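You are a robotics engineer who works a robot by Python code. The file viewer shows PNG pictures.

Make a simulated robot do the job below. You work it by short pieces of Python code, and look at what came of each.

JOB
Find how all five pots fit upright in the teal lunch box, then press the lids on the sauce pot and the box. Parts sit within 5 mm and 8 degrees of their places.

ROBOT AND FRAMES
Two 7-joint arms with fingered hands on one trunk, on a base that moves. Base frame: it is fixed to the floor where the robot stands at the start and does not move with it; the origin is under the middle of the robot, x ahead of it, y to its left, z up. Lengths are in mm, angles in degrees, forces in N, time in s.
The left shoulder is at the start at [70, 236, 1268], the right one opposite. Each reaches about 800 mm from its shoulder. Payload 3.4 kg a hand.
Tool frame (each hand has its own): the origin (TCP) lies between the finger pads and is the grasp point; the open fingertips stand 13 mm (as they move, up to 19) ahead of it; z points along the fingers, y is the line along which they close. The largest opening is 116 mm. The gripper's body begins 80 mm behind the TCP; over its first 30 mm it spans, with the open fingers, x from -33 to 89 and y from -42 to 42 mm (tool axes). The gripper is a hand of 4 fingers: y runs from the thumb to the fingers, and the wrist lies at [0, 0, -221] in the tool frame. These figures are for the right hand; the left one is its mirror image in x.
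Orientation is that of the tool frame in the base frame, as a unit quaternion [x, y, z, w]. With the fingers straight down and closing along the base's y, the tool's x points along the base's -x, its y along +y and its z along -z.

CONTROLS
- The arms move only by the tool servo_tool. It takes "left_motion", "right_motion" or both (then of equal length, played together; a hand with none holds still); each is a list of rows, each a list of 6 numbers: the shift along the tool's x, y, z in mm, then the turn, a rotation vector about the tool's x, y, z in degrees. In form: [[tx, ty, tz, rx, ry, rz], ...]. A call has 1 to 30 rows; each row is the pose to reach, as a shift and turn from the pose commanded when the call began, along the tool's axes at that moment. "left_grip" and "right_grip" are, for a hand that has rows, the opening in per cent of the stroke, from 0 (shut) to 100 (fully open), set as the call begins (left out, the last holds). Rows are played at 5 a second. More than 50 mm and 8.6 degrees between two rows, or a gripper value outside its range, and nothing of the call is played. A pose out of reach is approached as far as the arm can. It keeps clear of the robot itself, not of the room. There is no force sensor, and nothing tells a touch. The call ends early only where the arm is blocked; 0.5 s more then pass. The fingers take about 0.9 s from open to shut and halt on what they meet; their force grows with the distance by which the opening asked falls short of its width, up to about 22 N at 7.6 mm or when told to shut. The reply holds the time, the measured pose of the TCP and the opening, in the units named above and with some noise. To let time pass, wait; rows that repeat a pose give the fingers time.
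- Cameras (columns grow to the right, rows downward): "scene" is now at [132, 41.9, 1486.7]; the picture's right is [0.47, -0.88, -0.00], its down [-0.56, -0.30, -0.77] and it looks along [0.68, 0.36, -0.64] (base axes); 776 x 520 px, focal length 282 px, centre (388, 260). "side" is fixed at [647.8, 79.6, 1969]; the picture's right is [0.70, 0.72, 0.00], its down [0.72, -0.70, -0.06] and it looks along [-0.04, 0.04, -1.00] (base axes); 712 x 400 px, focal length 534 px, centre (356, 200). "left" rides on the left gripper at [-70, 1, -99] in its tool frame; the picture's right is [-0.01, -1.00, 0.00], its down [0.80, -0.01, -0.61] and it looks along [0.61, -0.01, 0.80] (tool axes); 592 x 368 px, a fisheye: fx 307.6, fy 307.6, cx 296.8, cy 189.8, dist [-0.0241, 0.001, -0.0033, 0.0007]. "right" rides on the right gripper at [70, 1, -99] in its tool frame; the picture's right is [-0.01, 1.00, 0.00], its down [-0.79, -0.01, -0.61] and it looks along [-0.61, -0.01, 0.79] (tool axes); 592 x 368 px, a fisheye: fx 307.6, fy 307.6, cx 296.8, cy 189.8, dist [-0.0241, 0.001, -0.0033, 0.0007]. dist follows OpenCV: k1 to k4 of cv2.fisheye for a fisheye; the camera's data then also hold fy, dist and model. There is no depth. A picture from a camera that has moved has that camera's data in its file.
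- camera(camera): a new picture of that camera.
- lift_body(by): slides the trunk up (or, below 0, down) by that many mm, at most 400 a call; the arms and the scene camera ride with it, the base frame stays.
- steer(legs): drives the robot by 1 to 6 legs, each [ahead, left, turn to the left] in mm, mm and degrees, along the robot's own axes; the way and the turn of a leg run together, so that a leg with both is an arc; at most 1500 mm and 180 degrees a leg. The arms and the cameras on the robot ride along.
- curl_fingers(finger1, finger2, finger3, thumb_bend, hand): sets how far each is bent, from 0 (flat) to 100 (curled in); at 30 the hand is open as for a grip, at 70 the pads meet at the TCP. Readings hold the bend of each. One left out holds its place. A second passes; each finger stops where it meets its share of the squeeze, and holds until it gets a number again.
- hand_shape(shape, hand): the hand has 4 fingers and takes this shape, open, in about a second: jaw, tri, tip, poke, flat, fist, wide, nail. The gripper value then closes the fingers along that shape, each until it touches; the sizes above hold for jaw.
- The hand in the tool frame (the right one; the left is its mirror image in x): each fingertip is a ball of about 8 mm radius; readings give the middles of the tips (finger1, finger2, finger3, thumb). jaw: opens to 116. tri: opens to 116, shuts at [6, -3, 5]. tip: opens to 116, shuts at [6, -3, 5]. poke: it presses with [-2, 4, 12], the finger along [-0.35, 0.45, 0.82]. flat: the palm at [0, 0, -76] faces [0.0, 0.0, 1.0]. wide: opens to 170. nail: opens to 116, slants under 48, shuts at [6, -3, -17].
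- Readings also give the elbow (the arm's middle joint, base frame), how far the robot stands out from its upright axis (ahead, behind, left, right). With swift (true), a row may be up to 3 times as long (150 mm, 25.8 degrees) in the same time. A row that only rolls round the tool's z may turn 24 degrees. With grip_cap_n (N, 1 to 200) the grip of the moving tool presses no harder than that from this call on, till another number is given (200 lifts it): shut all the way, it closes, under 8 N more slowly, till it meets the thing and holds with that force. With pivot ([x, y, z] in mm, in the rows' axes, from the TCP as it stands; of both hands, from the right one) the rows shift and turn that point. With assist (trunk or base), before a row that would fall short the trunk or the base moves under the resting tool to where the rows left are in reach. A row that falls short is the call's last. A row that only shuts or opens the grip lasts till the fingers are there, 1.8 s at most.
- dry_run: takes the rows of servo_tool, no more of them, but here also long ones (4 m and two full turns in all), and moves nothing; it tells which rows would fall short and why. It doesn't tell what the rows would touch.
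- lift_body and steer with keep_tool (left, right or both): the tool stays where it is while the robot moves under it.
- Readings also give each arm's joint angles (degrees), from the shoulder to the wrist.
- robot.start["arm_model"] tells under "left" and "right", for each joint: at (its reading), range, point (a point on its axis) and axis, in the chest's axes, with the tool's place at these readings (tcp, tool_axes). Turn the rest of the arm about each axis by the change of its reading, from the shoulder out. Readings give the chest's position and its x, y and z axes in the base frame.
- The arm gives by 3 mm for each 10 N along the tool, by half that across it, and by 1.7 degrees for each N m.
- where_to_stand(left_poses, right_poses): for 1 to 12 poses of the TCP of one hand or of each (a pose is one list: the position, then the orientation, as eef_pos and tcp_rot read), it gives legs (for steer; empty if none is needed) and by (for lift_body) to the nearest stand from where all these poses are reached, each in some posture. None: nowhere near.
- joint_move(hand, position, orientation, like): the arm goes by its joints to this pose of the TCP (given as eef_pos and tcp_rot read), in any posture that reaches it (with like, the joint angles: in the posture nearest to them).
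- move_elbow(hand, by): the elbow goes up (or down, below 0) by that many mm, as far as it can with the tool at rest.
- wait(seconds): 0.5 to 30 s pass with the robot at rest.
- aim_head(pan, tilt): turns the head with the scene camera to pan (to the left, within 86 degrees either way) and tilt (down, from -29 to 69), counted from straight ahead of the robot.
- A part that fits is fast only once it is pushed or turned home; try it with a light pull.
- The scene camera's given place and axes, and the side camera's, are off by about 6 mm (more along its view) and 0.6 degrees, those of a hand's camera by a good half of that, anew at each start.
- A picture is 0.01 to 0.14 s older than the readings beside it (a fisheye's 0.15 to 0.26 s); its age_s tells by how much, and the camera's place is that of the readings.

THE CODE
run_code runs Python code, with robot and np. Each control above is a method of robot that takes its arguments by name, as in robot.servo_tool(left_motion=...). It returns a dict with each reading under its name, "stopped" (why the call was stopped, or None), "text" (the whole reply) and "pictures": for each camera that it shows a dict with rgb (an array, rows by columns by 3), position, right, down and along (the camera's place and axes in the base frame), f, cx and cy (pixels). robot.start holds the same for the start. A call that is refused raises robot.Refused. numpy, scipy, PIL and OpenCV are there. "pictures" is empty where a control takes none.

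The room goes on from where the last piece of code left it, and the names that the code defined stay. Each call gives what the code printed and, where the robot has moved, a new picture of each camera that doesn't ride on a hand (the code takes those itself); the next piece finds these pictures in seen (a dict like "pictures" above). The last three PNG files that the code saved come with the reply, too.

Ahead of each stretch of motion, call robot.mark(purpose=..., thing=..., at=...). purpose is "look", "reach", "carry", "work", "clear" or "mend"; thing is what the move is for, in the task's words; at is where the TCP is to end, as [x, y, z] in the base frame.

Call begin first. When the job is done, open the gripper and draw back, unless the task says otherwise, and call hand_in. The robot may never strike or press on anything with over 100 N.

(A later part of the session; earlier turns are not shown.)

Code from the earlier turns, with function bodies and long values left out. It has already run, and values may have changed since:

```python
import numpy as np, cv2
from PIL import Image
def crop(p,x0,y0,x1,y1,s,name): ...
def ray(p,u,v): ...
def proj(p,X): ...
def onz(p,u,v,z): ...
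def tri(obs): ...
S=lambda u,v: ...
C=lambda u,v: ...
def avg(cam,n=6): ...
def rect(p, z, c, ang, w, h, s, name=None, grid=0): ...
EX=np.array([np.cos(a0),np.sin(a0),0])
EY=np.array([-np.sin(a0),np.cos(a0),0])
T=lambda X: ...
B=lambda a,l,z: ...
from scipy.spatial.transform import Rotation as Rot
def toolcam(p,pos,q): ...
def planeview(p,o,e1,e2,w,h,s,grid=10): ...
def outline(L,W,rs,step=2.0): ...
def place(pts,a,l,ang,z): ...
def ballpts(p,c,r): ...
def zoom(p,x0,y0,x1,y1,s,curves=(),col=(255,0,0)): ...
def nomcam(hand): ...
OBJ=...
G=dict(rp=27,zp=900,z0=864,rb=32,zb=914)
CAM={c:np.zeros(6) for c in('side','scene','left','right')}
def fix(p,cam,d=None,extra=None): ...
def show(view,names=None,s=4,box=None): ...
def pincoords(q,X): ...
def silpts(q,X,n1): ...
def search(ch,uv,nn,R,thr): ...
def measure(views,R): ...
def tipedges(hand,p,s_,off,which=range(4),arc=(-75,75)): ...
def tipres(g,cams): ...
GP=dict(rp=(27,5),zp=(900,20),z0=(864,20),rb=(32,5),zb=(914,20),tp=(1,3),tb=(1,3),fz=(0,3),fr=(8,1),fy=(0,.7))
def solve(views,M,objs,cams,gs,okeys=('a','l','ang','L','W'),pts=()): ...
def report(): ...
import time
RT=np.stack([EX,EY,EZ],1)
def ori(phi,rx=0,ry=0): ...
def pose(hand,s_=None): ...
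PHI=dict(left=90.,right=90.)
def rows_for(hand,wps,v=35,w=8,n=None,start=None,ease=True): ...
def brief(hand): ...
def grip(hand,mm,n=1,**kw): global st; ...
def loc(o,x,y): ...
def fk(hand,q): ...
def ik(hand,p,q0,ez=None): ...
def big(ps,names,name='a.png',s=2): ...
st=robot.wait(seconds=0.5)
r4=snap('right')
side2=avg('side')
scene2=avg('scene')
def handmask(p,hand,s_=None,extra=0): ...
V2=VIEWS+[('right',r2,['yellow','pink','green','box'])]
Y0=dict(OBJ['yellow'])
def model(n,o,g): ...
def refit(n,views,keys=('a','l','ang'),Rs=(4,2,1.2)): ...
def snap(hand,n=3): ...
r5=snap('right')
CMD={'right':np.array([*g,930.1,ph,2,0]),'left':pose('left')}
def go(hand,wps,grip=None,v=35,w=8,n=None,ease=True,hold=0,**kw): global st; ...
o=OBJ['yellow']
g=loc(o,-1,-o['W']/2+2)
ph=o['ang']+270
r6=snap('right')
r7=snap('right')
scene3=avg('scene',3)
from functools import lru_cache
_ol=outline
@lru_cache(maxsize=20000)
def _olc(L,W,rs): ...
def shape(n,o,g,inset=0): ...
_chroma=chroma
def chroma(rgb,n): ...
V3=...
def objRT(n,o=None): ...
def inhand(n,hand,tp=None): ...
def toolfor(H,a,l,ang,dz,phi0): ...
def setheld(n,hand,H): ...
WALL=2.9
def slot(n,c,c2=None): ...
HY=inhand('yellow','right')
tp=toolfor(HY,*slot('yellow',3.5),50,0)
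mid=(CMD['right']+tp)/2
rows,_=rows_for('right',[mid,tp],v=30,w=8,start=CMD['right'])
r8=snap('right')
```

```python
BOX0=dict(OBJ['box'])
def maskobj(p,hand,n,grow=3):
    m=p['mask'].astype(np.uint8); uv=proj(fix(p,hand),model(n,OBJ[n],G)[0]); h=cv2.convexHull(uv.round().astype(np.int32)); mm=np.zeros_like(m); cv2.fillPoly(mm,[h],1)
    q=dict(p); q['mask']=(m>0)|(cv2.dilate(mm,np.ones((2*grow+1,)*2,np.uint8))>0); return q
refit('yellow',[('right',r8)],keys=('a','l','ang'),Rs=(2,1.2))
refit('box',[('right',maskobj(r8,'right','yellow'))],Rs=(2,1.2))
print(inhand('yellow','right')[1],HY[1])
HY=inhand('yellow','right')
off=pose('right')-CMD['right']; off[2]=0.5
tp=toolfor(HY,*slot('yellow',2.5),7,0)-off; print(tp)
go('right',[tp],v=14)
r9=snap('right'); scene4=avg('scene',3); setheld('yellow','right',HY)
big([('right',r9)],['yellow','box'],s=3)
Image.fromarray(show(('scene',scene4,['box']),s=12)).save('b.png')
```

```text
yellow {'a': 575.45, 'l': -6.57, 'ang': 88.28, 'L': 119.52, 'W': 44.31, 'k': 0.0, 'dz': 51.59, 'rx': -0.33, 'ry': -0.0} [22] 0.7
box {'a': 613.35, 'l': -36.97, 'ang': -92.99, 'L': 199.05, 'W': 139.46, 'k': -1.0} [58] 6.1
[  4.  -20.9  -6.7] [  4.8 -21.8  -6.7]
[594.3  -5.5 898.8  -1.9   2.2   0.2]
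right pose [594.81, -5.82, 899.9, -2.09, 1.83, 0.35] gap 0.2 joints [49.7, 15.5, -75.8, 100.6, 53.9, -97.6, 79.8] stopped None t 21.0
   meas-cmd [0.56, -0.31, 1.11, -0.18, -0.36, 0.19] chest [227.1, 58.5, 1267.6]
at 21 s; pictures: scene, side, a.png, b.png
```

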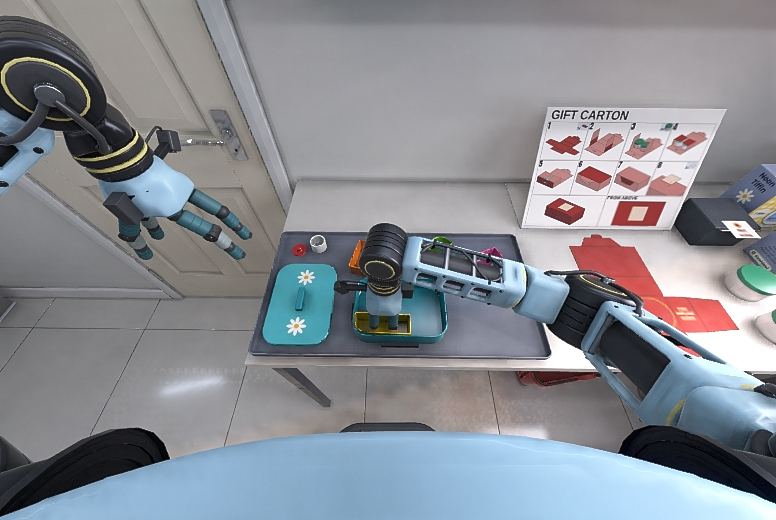

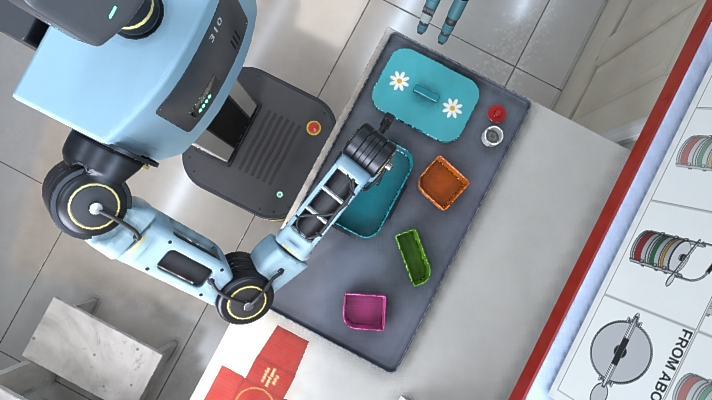

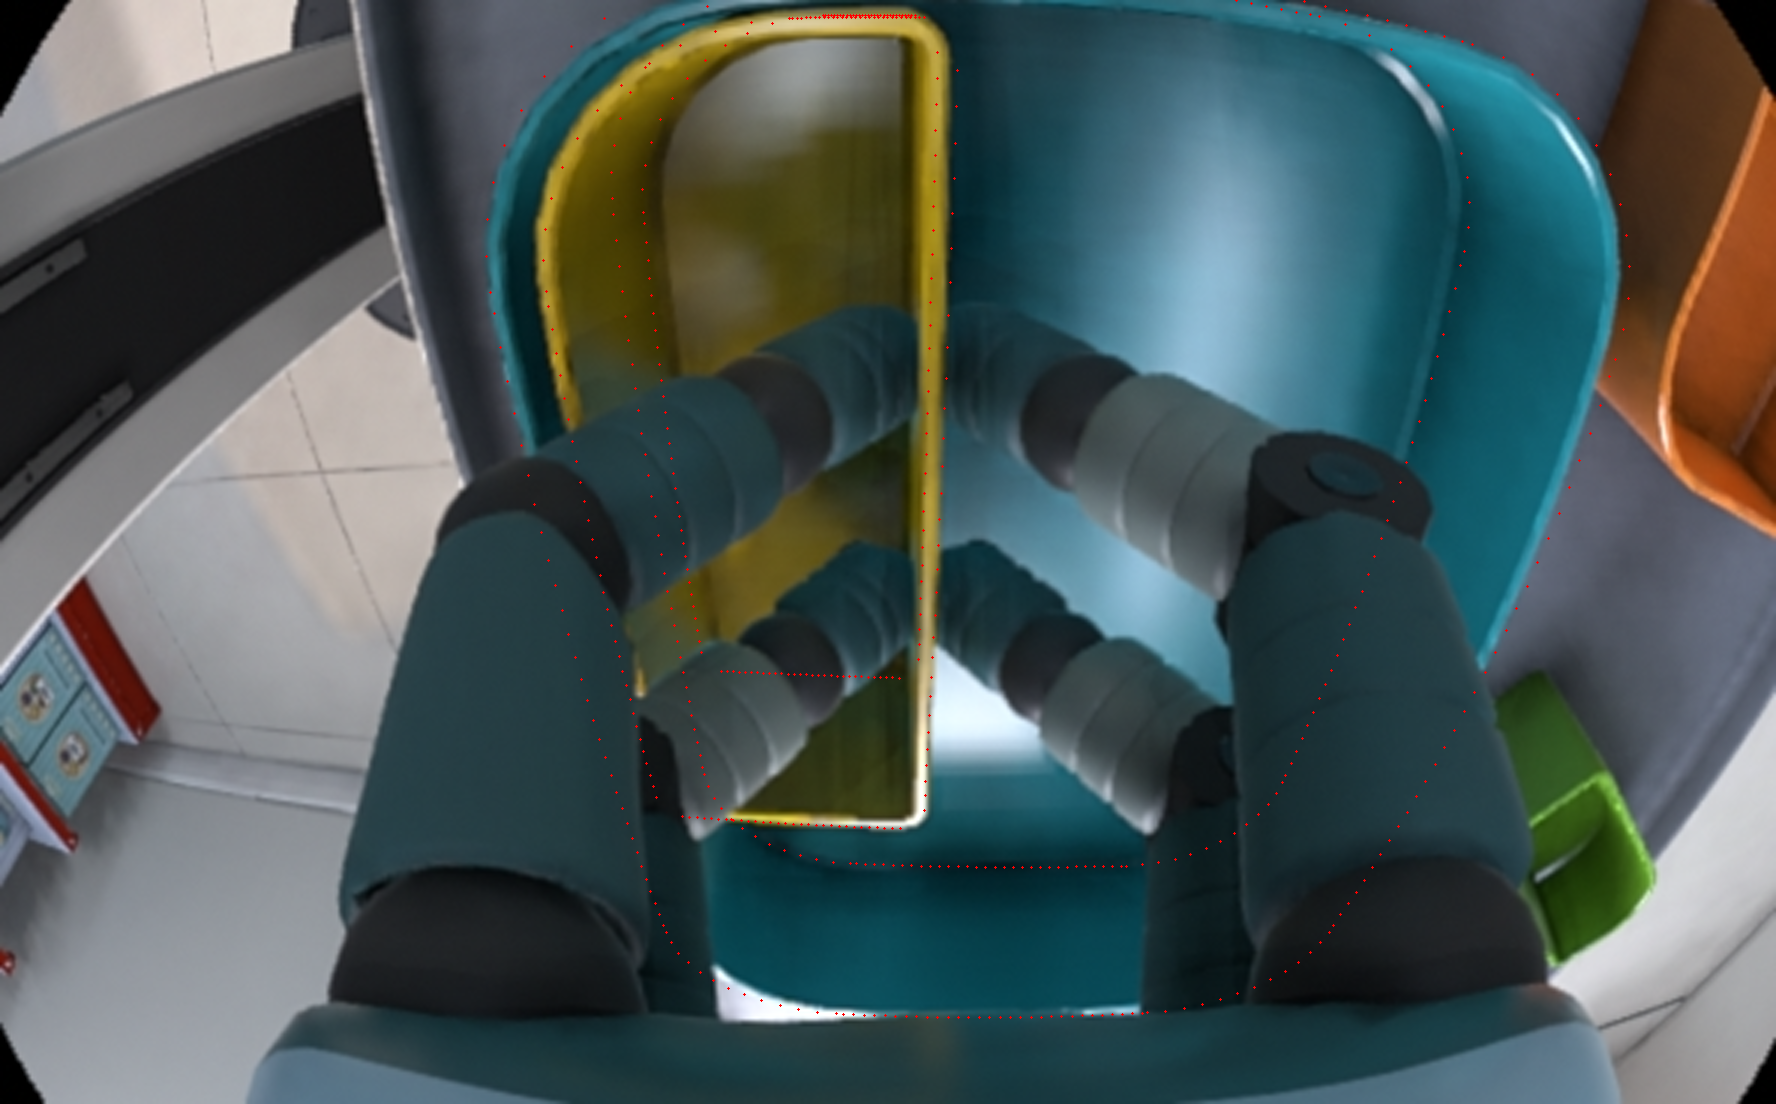

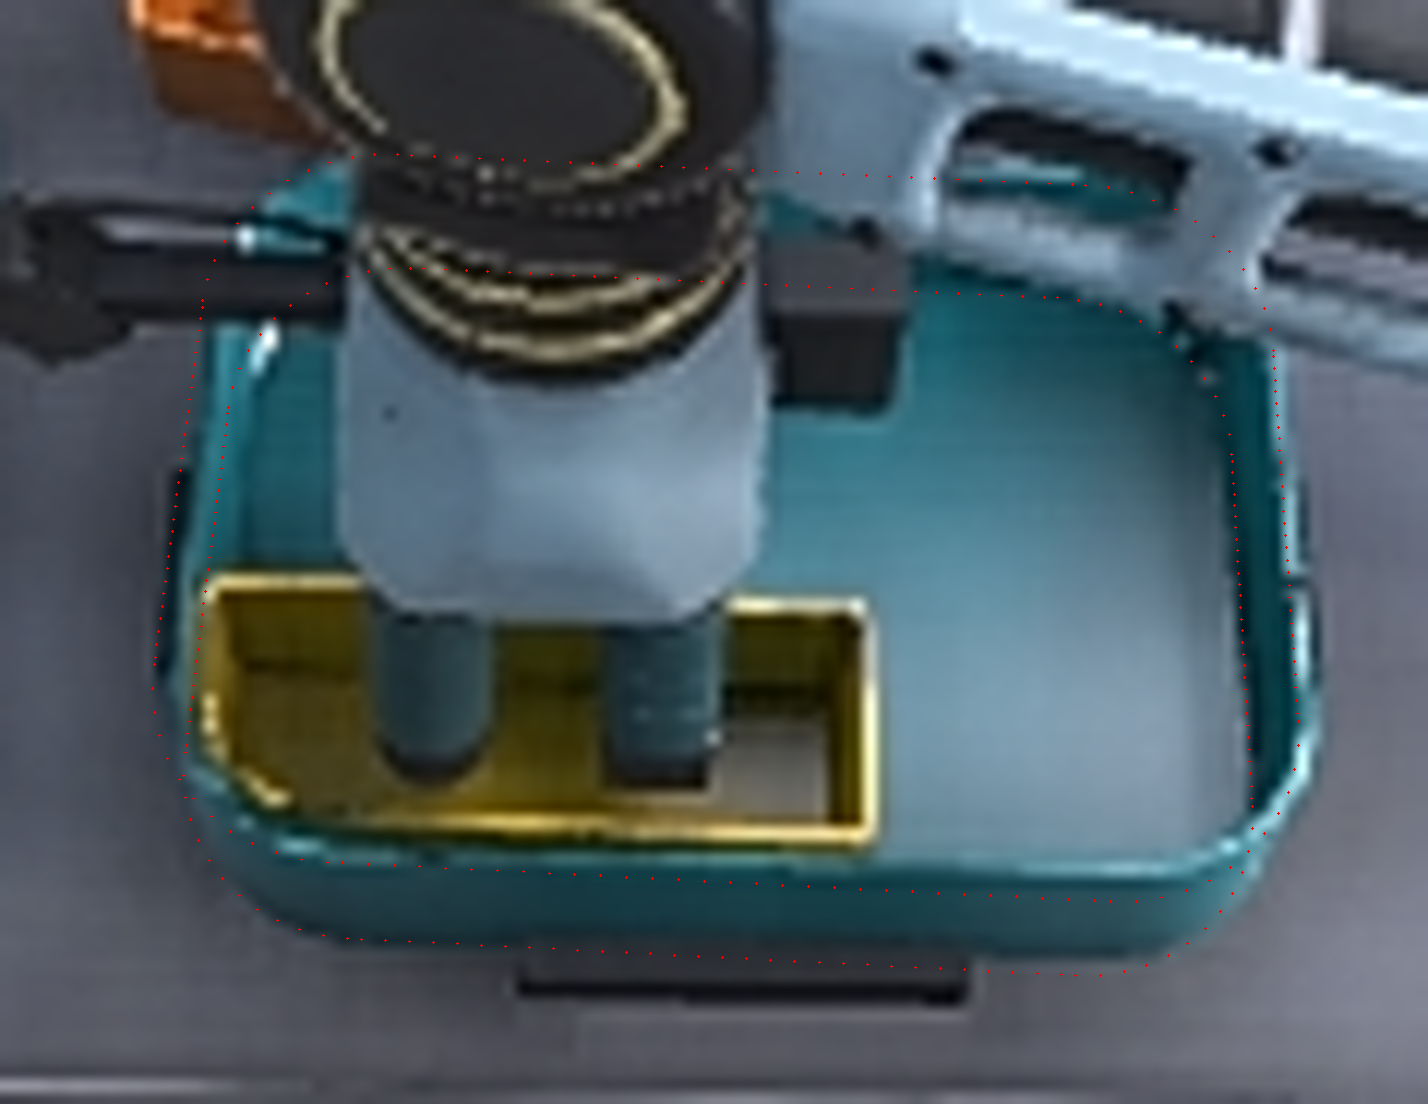

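```python
OBJ['box']=dict(BOX0)
def top(p,cam,z,c,w,h,s,names=(),grid=0,insets=(0,)):
    im=planeview(fix(p,cam),B(c[0],c[1],z),-EY,-EX,w,h,s,grid)
    for n in names:
        o=OBJ[n]
        for ins in insets:
            pts,_=shape(n,o,G,ins); X=np.array([loc(o,*q) for q in pts])
            for a,l in X: cv2.circle(im,(int(round(w*s/2-(l-c[1])*s)),int(round(h*s/2-(a-c[0])*s))),1,(255,0,0),-1)
    return im
refit('yellow',[('right',r9)],keys=('a','l','ang'),Rs=(2,1.2))
print(inhand('yellow','right')[1],slot('yellow',0.7))
Image.fromarray(top(r9,'right',907.5,(616,-40),220,160,8,['box','yellow'])).save('a.png')
Image.fromarray(top(r8,'right',907.8,(616,-40),220,160,8,['box'])).save('b.png')
Image.fromarray(top(scene4,'scene',907.5,(616,-40),220,160,8,['box','yellow'])).save('c.png')
```

```text
yellow {'a': 574.24, 'l': -0.47, 'ang': 87.66, 'L': 119.52, 'W': 44.31, 'k': 0.0, 'dz': 7.61, 'rx': -0.03, 'ry': -0.19} [55] 3.4
[  4.6 -21.   -6.7] (np.float64(572.5494355894284), np.float64(-3.3022297557493214), np.float64(89.01881249860037))
at 21 s; pictures: a.png, b.png, c.png
```

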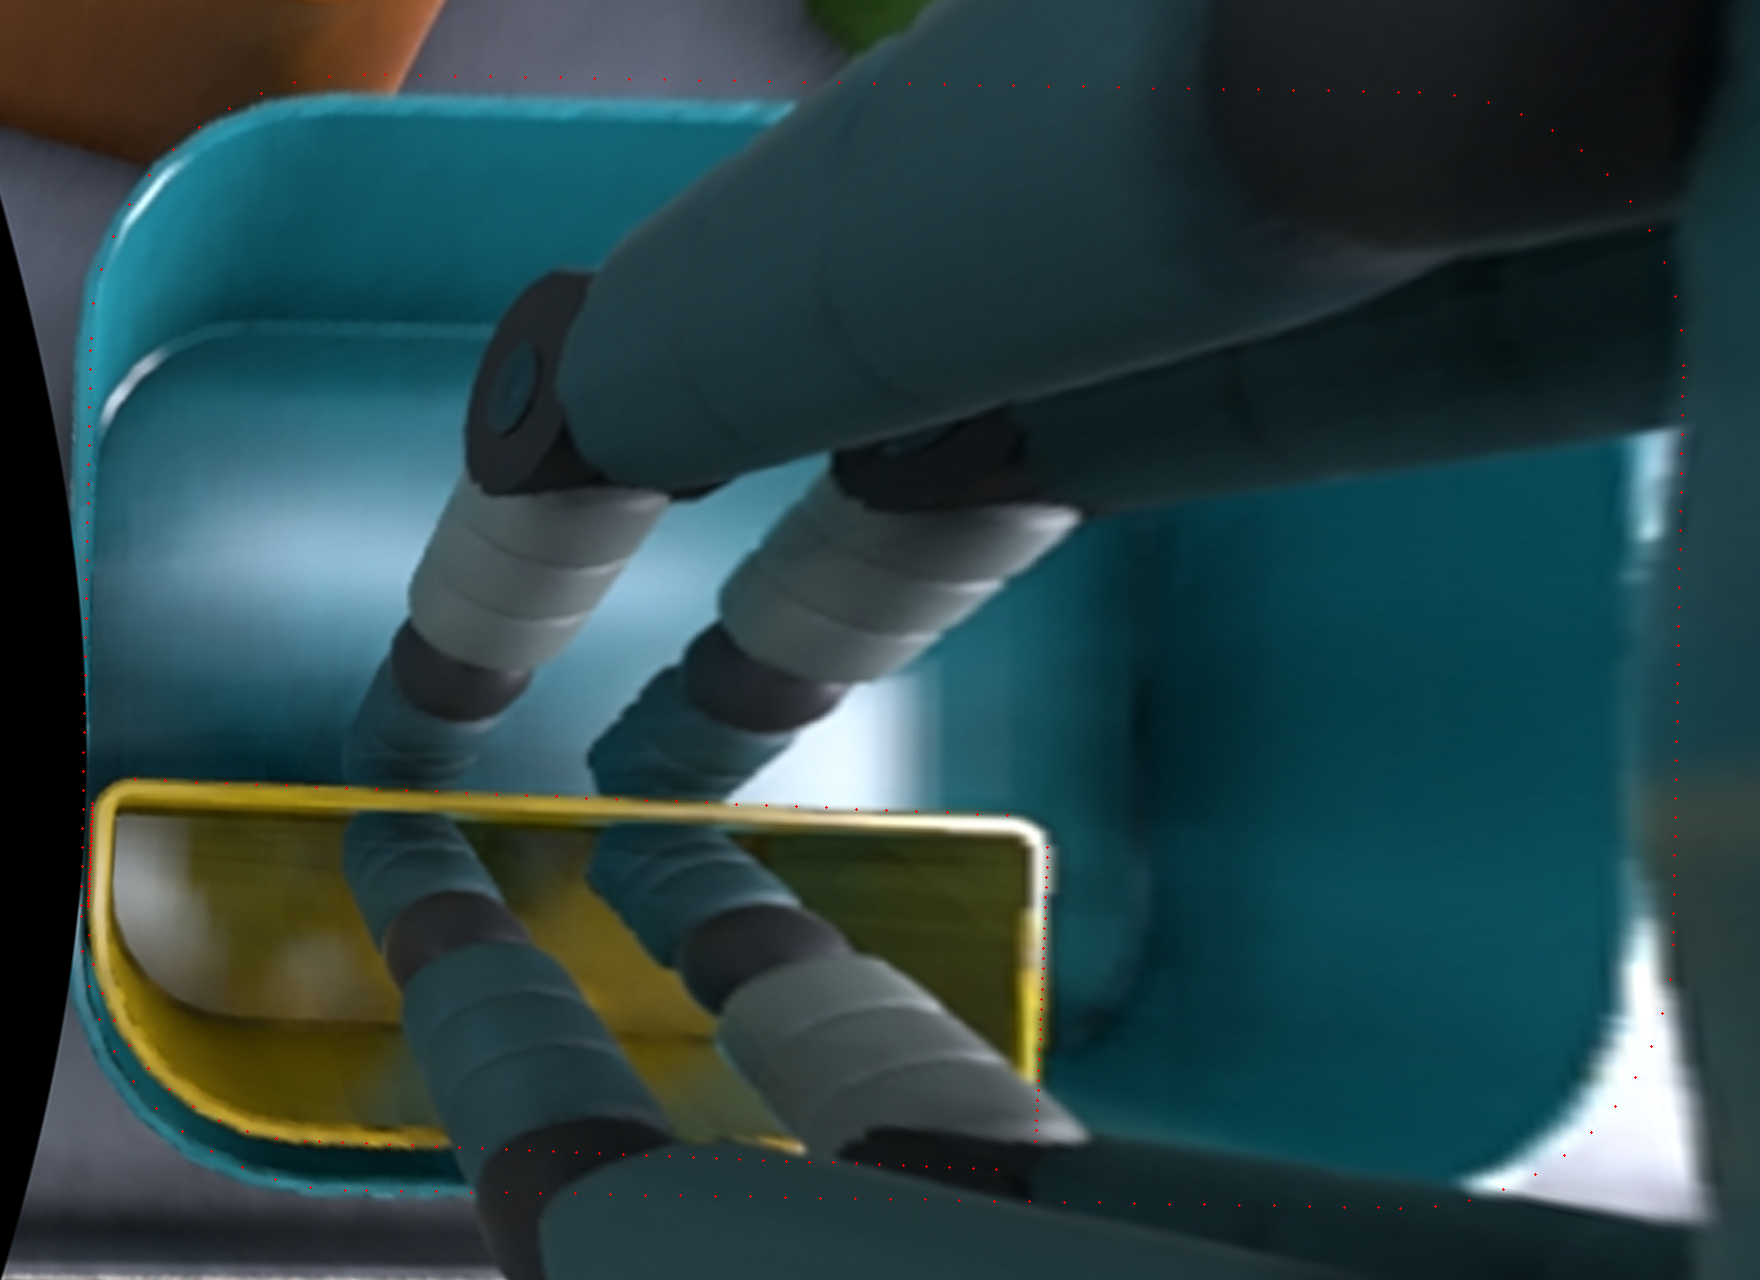

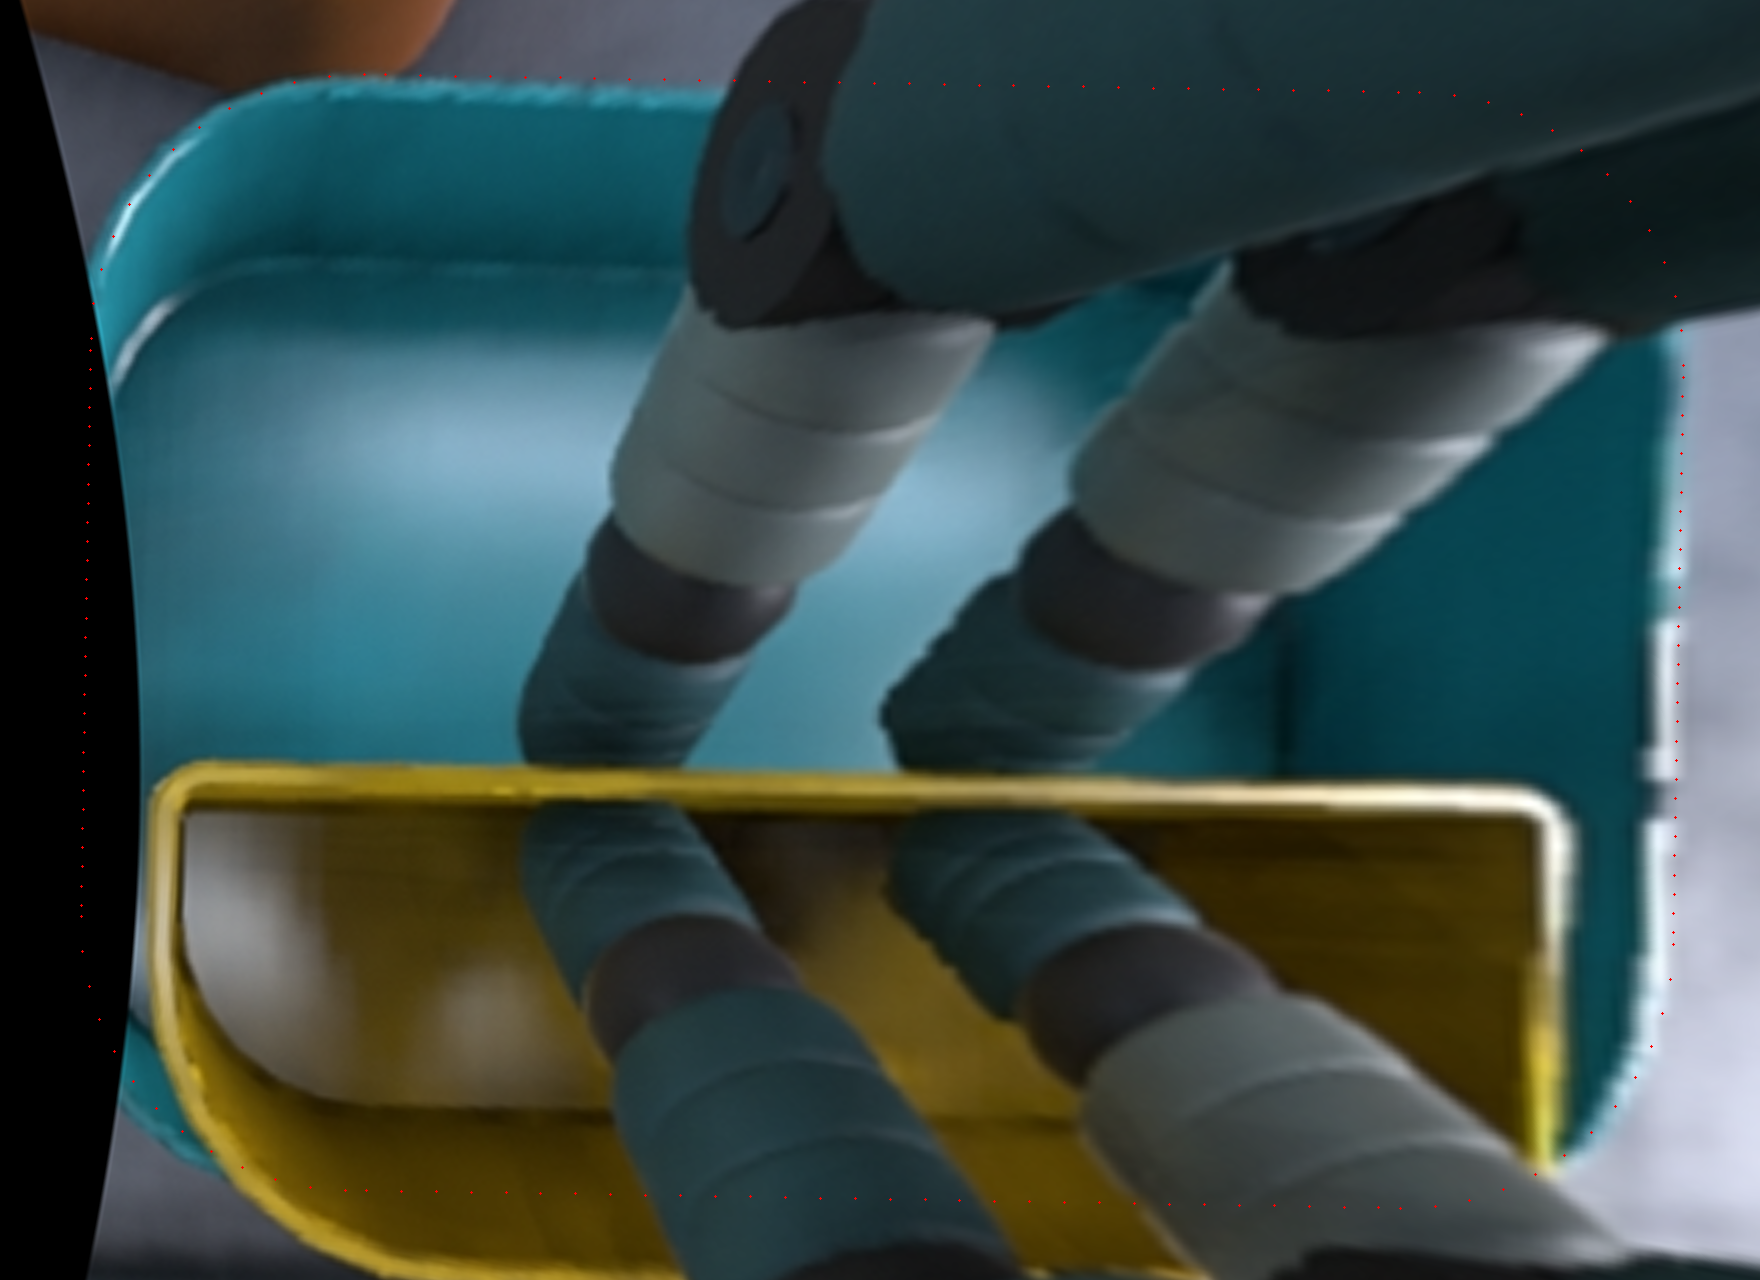

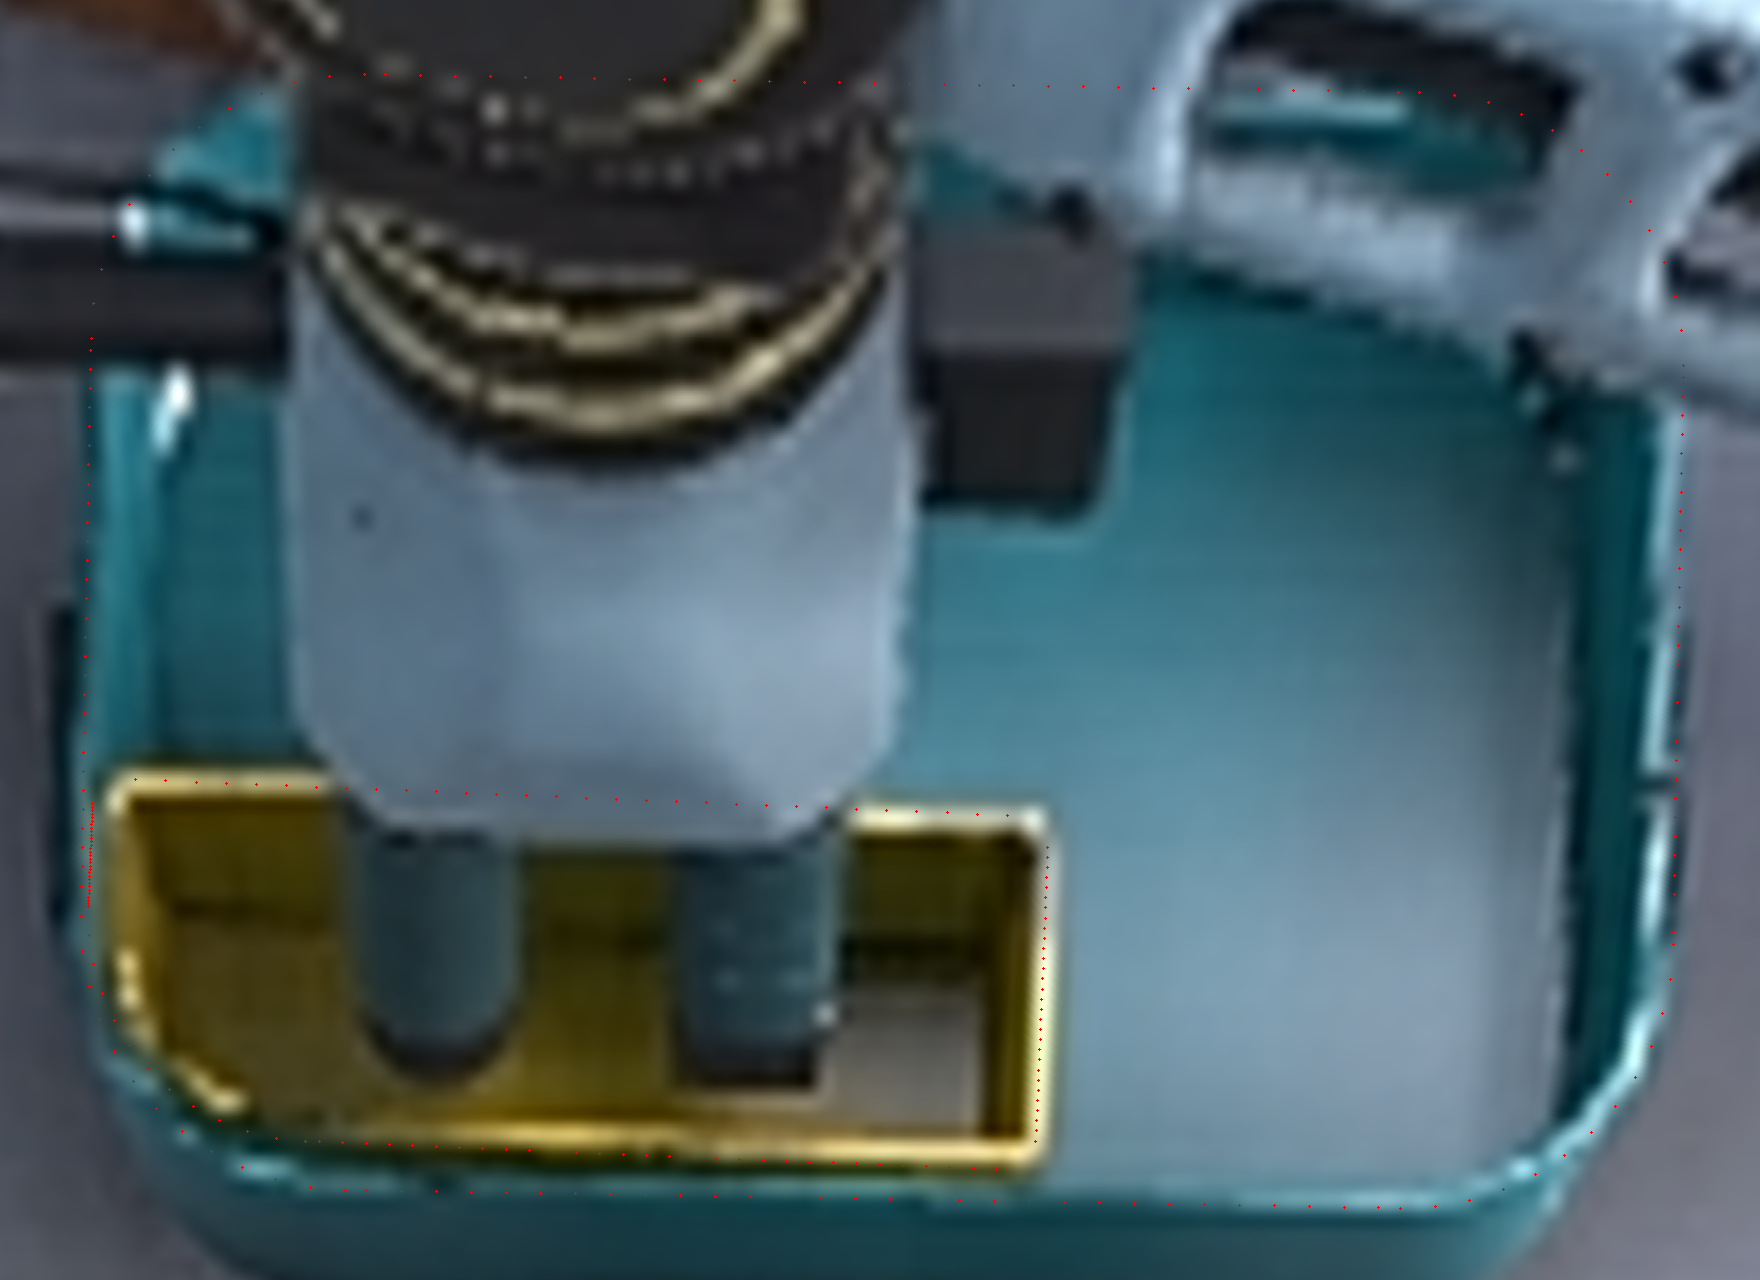

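```python
tp=CMD['right']+np.array([-2.2,-0.4,-6.2,1.35,0,0])
go('right',[tp],n=3)
r10=snap('right')
robot.mark(purpose='clear',thing='yellow pot',at=B(tp[0],tp[1],940).tolist())
grip('right',16)
r11=snap('right')
Image.fromarray(top(r10,'right',902,(616,-40),220,160,8,['box'])).save('a.png')
Image.fromarray(top(r11,'right',902,(616,-40),220,160,8,['box'])).save('b.png')
```

```text
right pose [593.36, -5.12, 896.0, -0.78, 1.92, 0.3] gap 0.2 joints [49.5, 15.5, -76.3, 100.4, 53.6, -97.1, 78.7] stopped None t 21.9
   meas-cmd [1.3, 0.79, 3.41, -0.22, -0.27, 0.14] chest [226.8, 58.4, 1267.7]
right pose [594.21, -5.1, 893.3, -0.69, 2.06, 0.49] gap 17.8 joints [49.3, 15.6, -76.4, 100.3, 53.5, -96.8, 78.5] stopped None t 22.9
[[18.9, 16.3, 5.0], [-18.2, 15.6, 4.4], [-18.8, -16.4, 4.0], [18.3, -16.2, 4.0]] [65.0, 65.0, 65.0, 64.0]
at 23 s; pictures: scene, side, a.png, b.png
```

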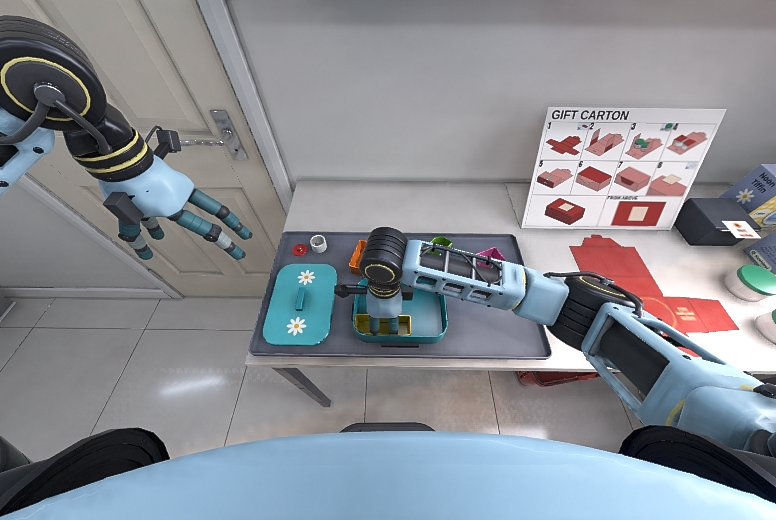

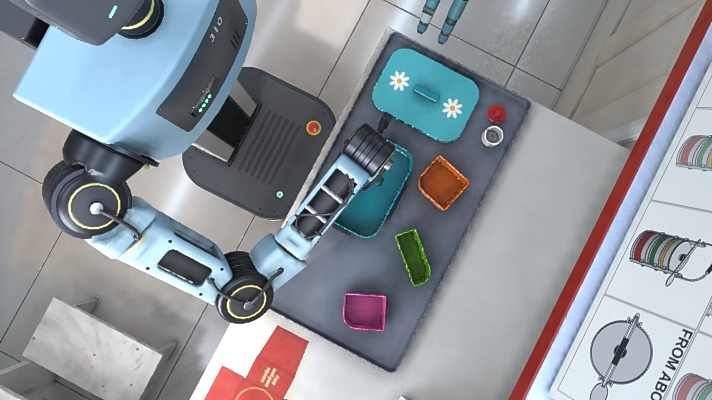

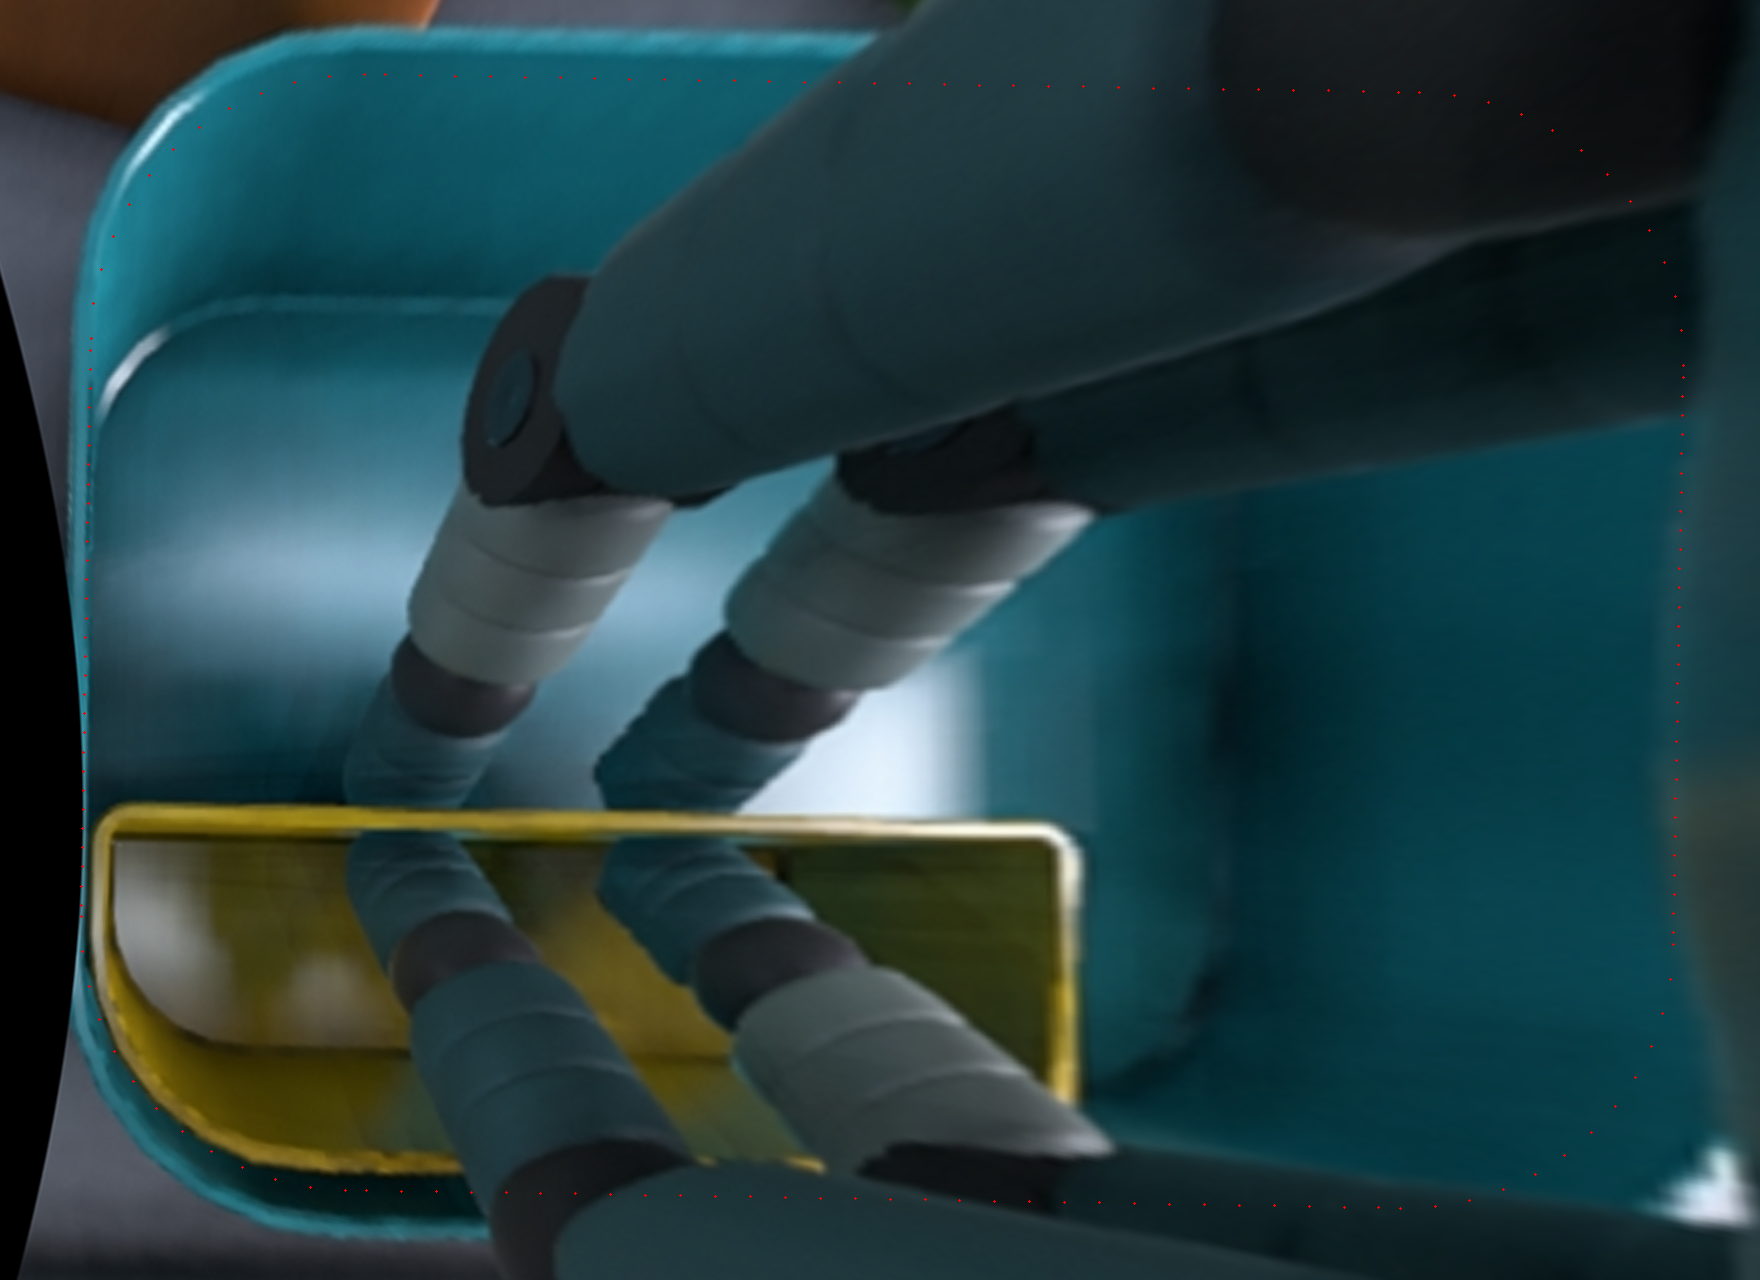

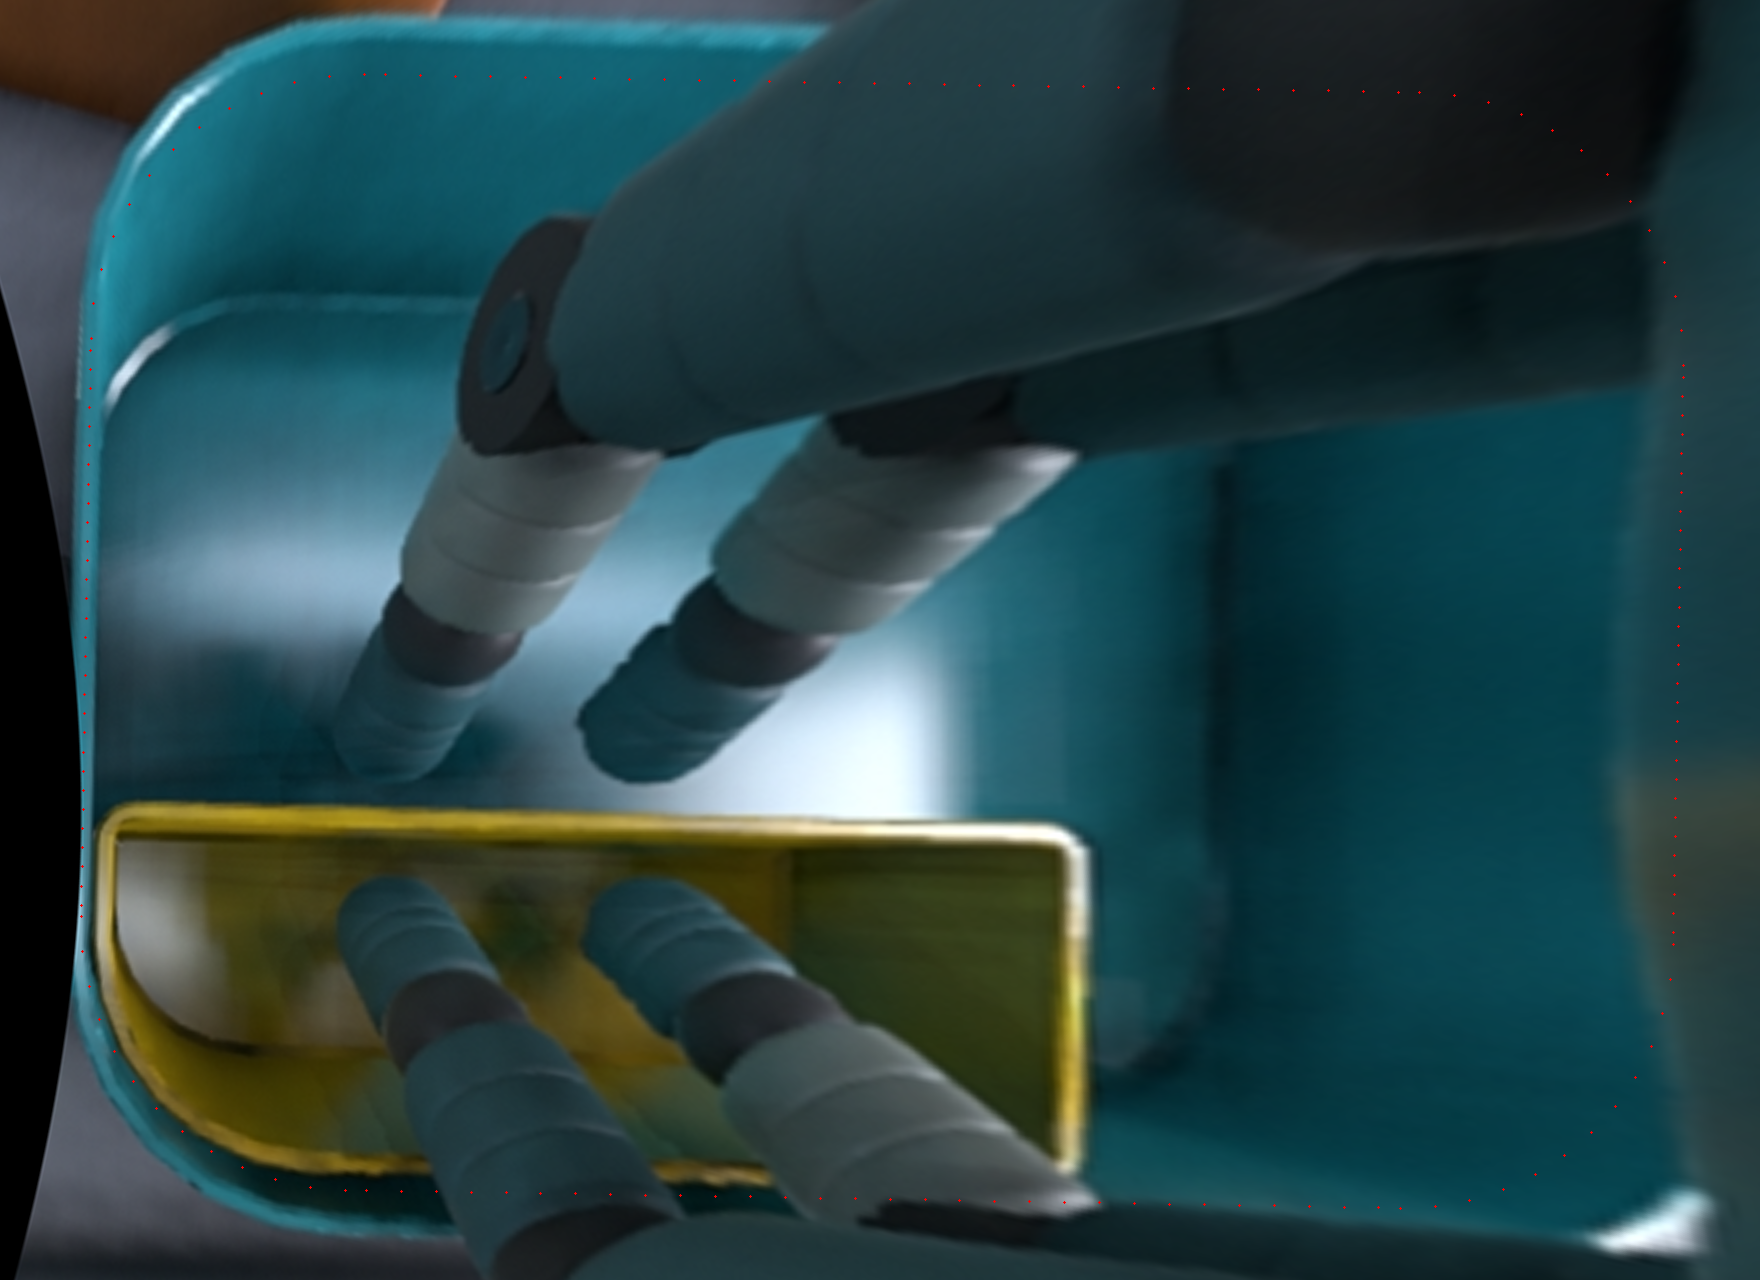

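```python
def go2(wl,wr,gl=None,gr=None,v=35,w=8,dry=False,n=None,**kw):
    global st
    n=n or max(len(rows_for(h,W,v,w,start=CMD[h])[0]) for h,W in(('left',wl),('right',wr)))
    a={};E={}
    for h,W,g_ in(('left',wl,gl),('right',wr,gr)):
        rows,Pp=rows_for(h,W,v,w,n,start=CMD[h]); a[h+'_motion']=rows; E[h]=Pp
        if g_ is not None and not dry: a[h+'_grip']=float(np.clip(g_/116*100,0,100))
    if dry:
        print(np.c_[E['left'][:,:4],E['right'][:,:4]]); print(robot.dry_run(**a)['text']); return
    st=robot.servo_tool(**a,**kw)
    for h in E:
        CMD[h]=E[h][-1].copy(); PHI[h]=CMD[h][3]; brief(h); print('   meas-cmd',np.round(pose(h)-CMD[h],2).tolist())
print(pose('left'),CMD['left'])
o=OBJ['orange']; go_=loc(o,-o['L']/2+1.7,2); pho=o['ang']+180; print(go_,pho)
c=CMD['right']
wr=[[c[0],c[1],930,c[3],2,0],[c[0]+25,c[1]-35,962,6,1,0],[735,-205,985,44,-2,0]]
wl=[[735,105,1000,77],[*go_,940,pho,2,0]]
go2(wl,wr,dry=True)
for p in([*go_,893,pho],[641,-22,897,269],[641,-22,950,269],[800,166,895,90]):
    print(p,*ik('left',p,[65,50,-60,100,-80,90,p[3]-140],1190))
```

```text
[ 605.8  271.9 1138.4   90.2    0.     0. ] [ 606.3  271.6 1139.3   90.2   -0.     0.1]
[764.9  68.9] 74.07498331589134
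[[ 612.6  263.1 1135.2   89.5  592.1   -5.9  902.8   -0.6]
 [ 626.1  245.2 1125.7   88.1  592.1   -5.9  924.7   -0.6]
 [ 643.6  222.  1111.4   86.3  600.1  -17.2  948.4    1.5]
 [ 660.7  199.7 1095.3   84.5  615.3  -38.4  961.1    5.5]
 [ 677.2  178.2 1077.6   82.8  631.8  -61.5  967.9   10.2]
 [ 693.3  157.5 1058.5   81.2  648.5  -84.8  973.4   15.2]
 [ 708.9  137.7 1038.1   79.6  665.3 -108.2  977.7   20.5]
 [ 724.   118.7 1016.7   78.1  682.2 -131.7  980.9   25.9]
 [ 738.6  100.5  994.2   76.6  699.2 -155.3  983.2   31.6]
 [ 751.7   84.6  969.2   75.3  716.2 -179.   984.5   37.4]
 [ 760.8   73.8  949.4   74.5  729.  -196.7  985.    41.9]
 [ 764.9   68.9  940.    74.1  735.  -205.   985.    44. ]]
every row is in reach
left fingertips at the last pose, as now bent (base frame): [[719.0, 375.0, 933.0], [681.0, 373.0, 933.0], [687.0, 241.0, 937.0], [725.0, 243.0, 937.0]]
right fingertips at the last pose, as now bent (base frame): [[753.0, 63.0, 981.0], [786.0, 45.0, 982.0], [772.0, 17.0, 981.0], [738.0, 35.0, 981.0]]
[np.float64(764.8675142275976), np.float64(68.93710588147181), 893, np.float64(74.07498331589134)] [  73.7   18.4  -93.1   67.7 -101.6   76.7  -54.9] 0.00011315039133120941 [ 557.9  279.7 1190. ]
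[641, -22, 897, 269] [  74.5   14.9  -99.1   91.8 -105.8   77.8  168.7] 0.00012682197920250784 [ 561.1  263.5 1190. ]
[641, -22, 950, 269] [  73.3   16.6  -89.1   96.3 -106.3   88.   168.7] 0.00011374935148650547 [ 559.7  271.3 1190. ]
[800, 166, 895, 90] [  72.4   26.7  -88.6   62.1 -101.1   77.   -53.7] 0.0001375969696907202 [ 545.9  317.7 1190. ]
at 23 s; pictures: scene, side
```

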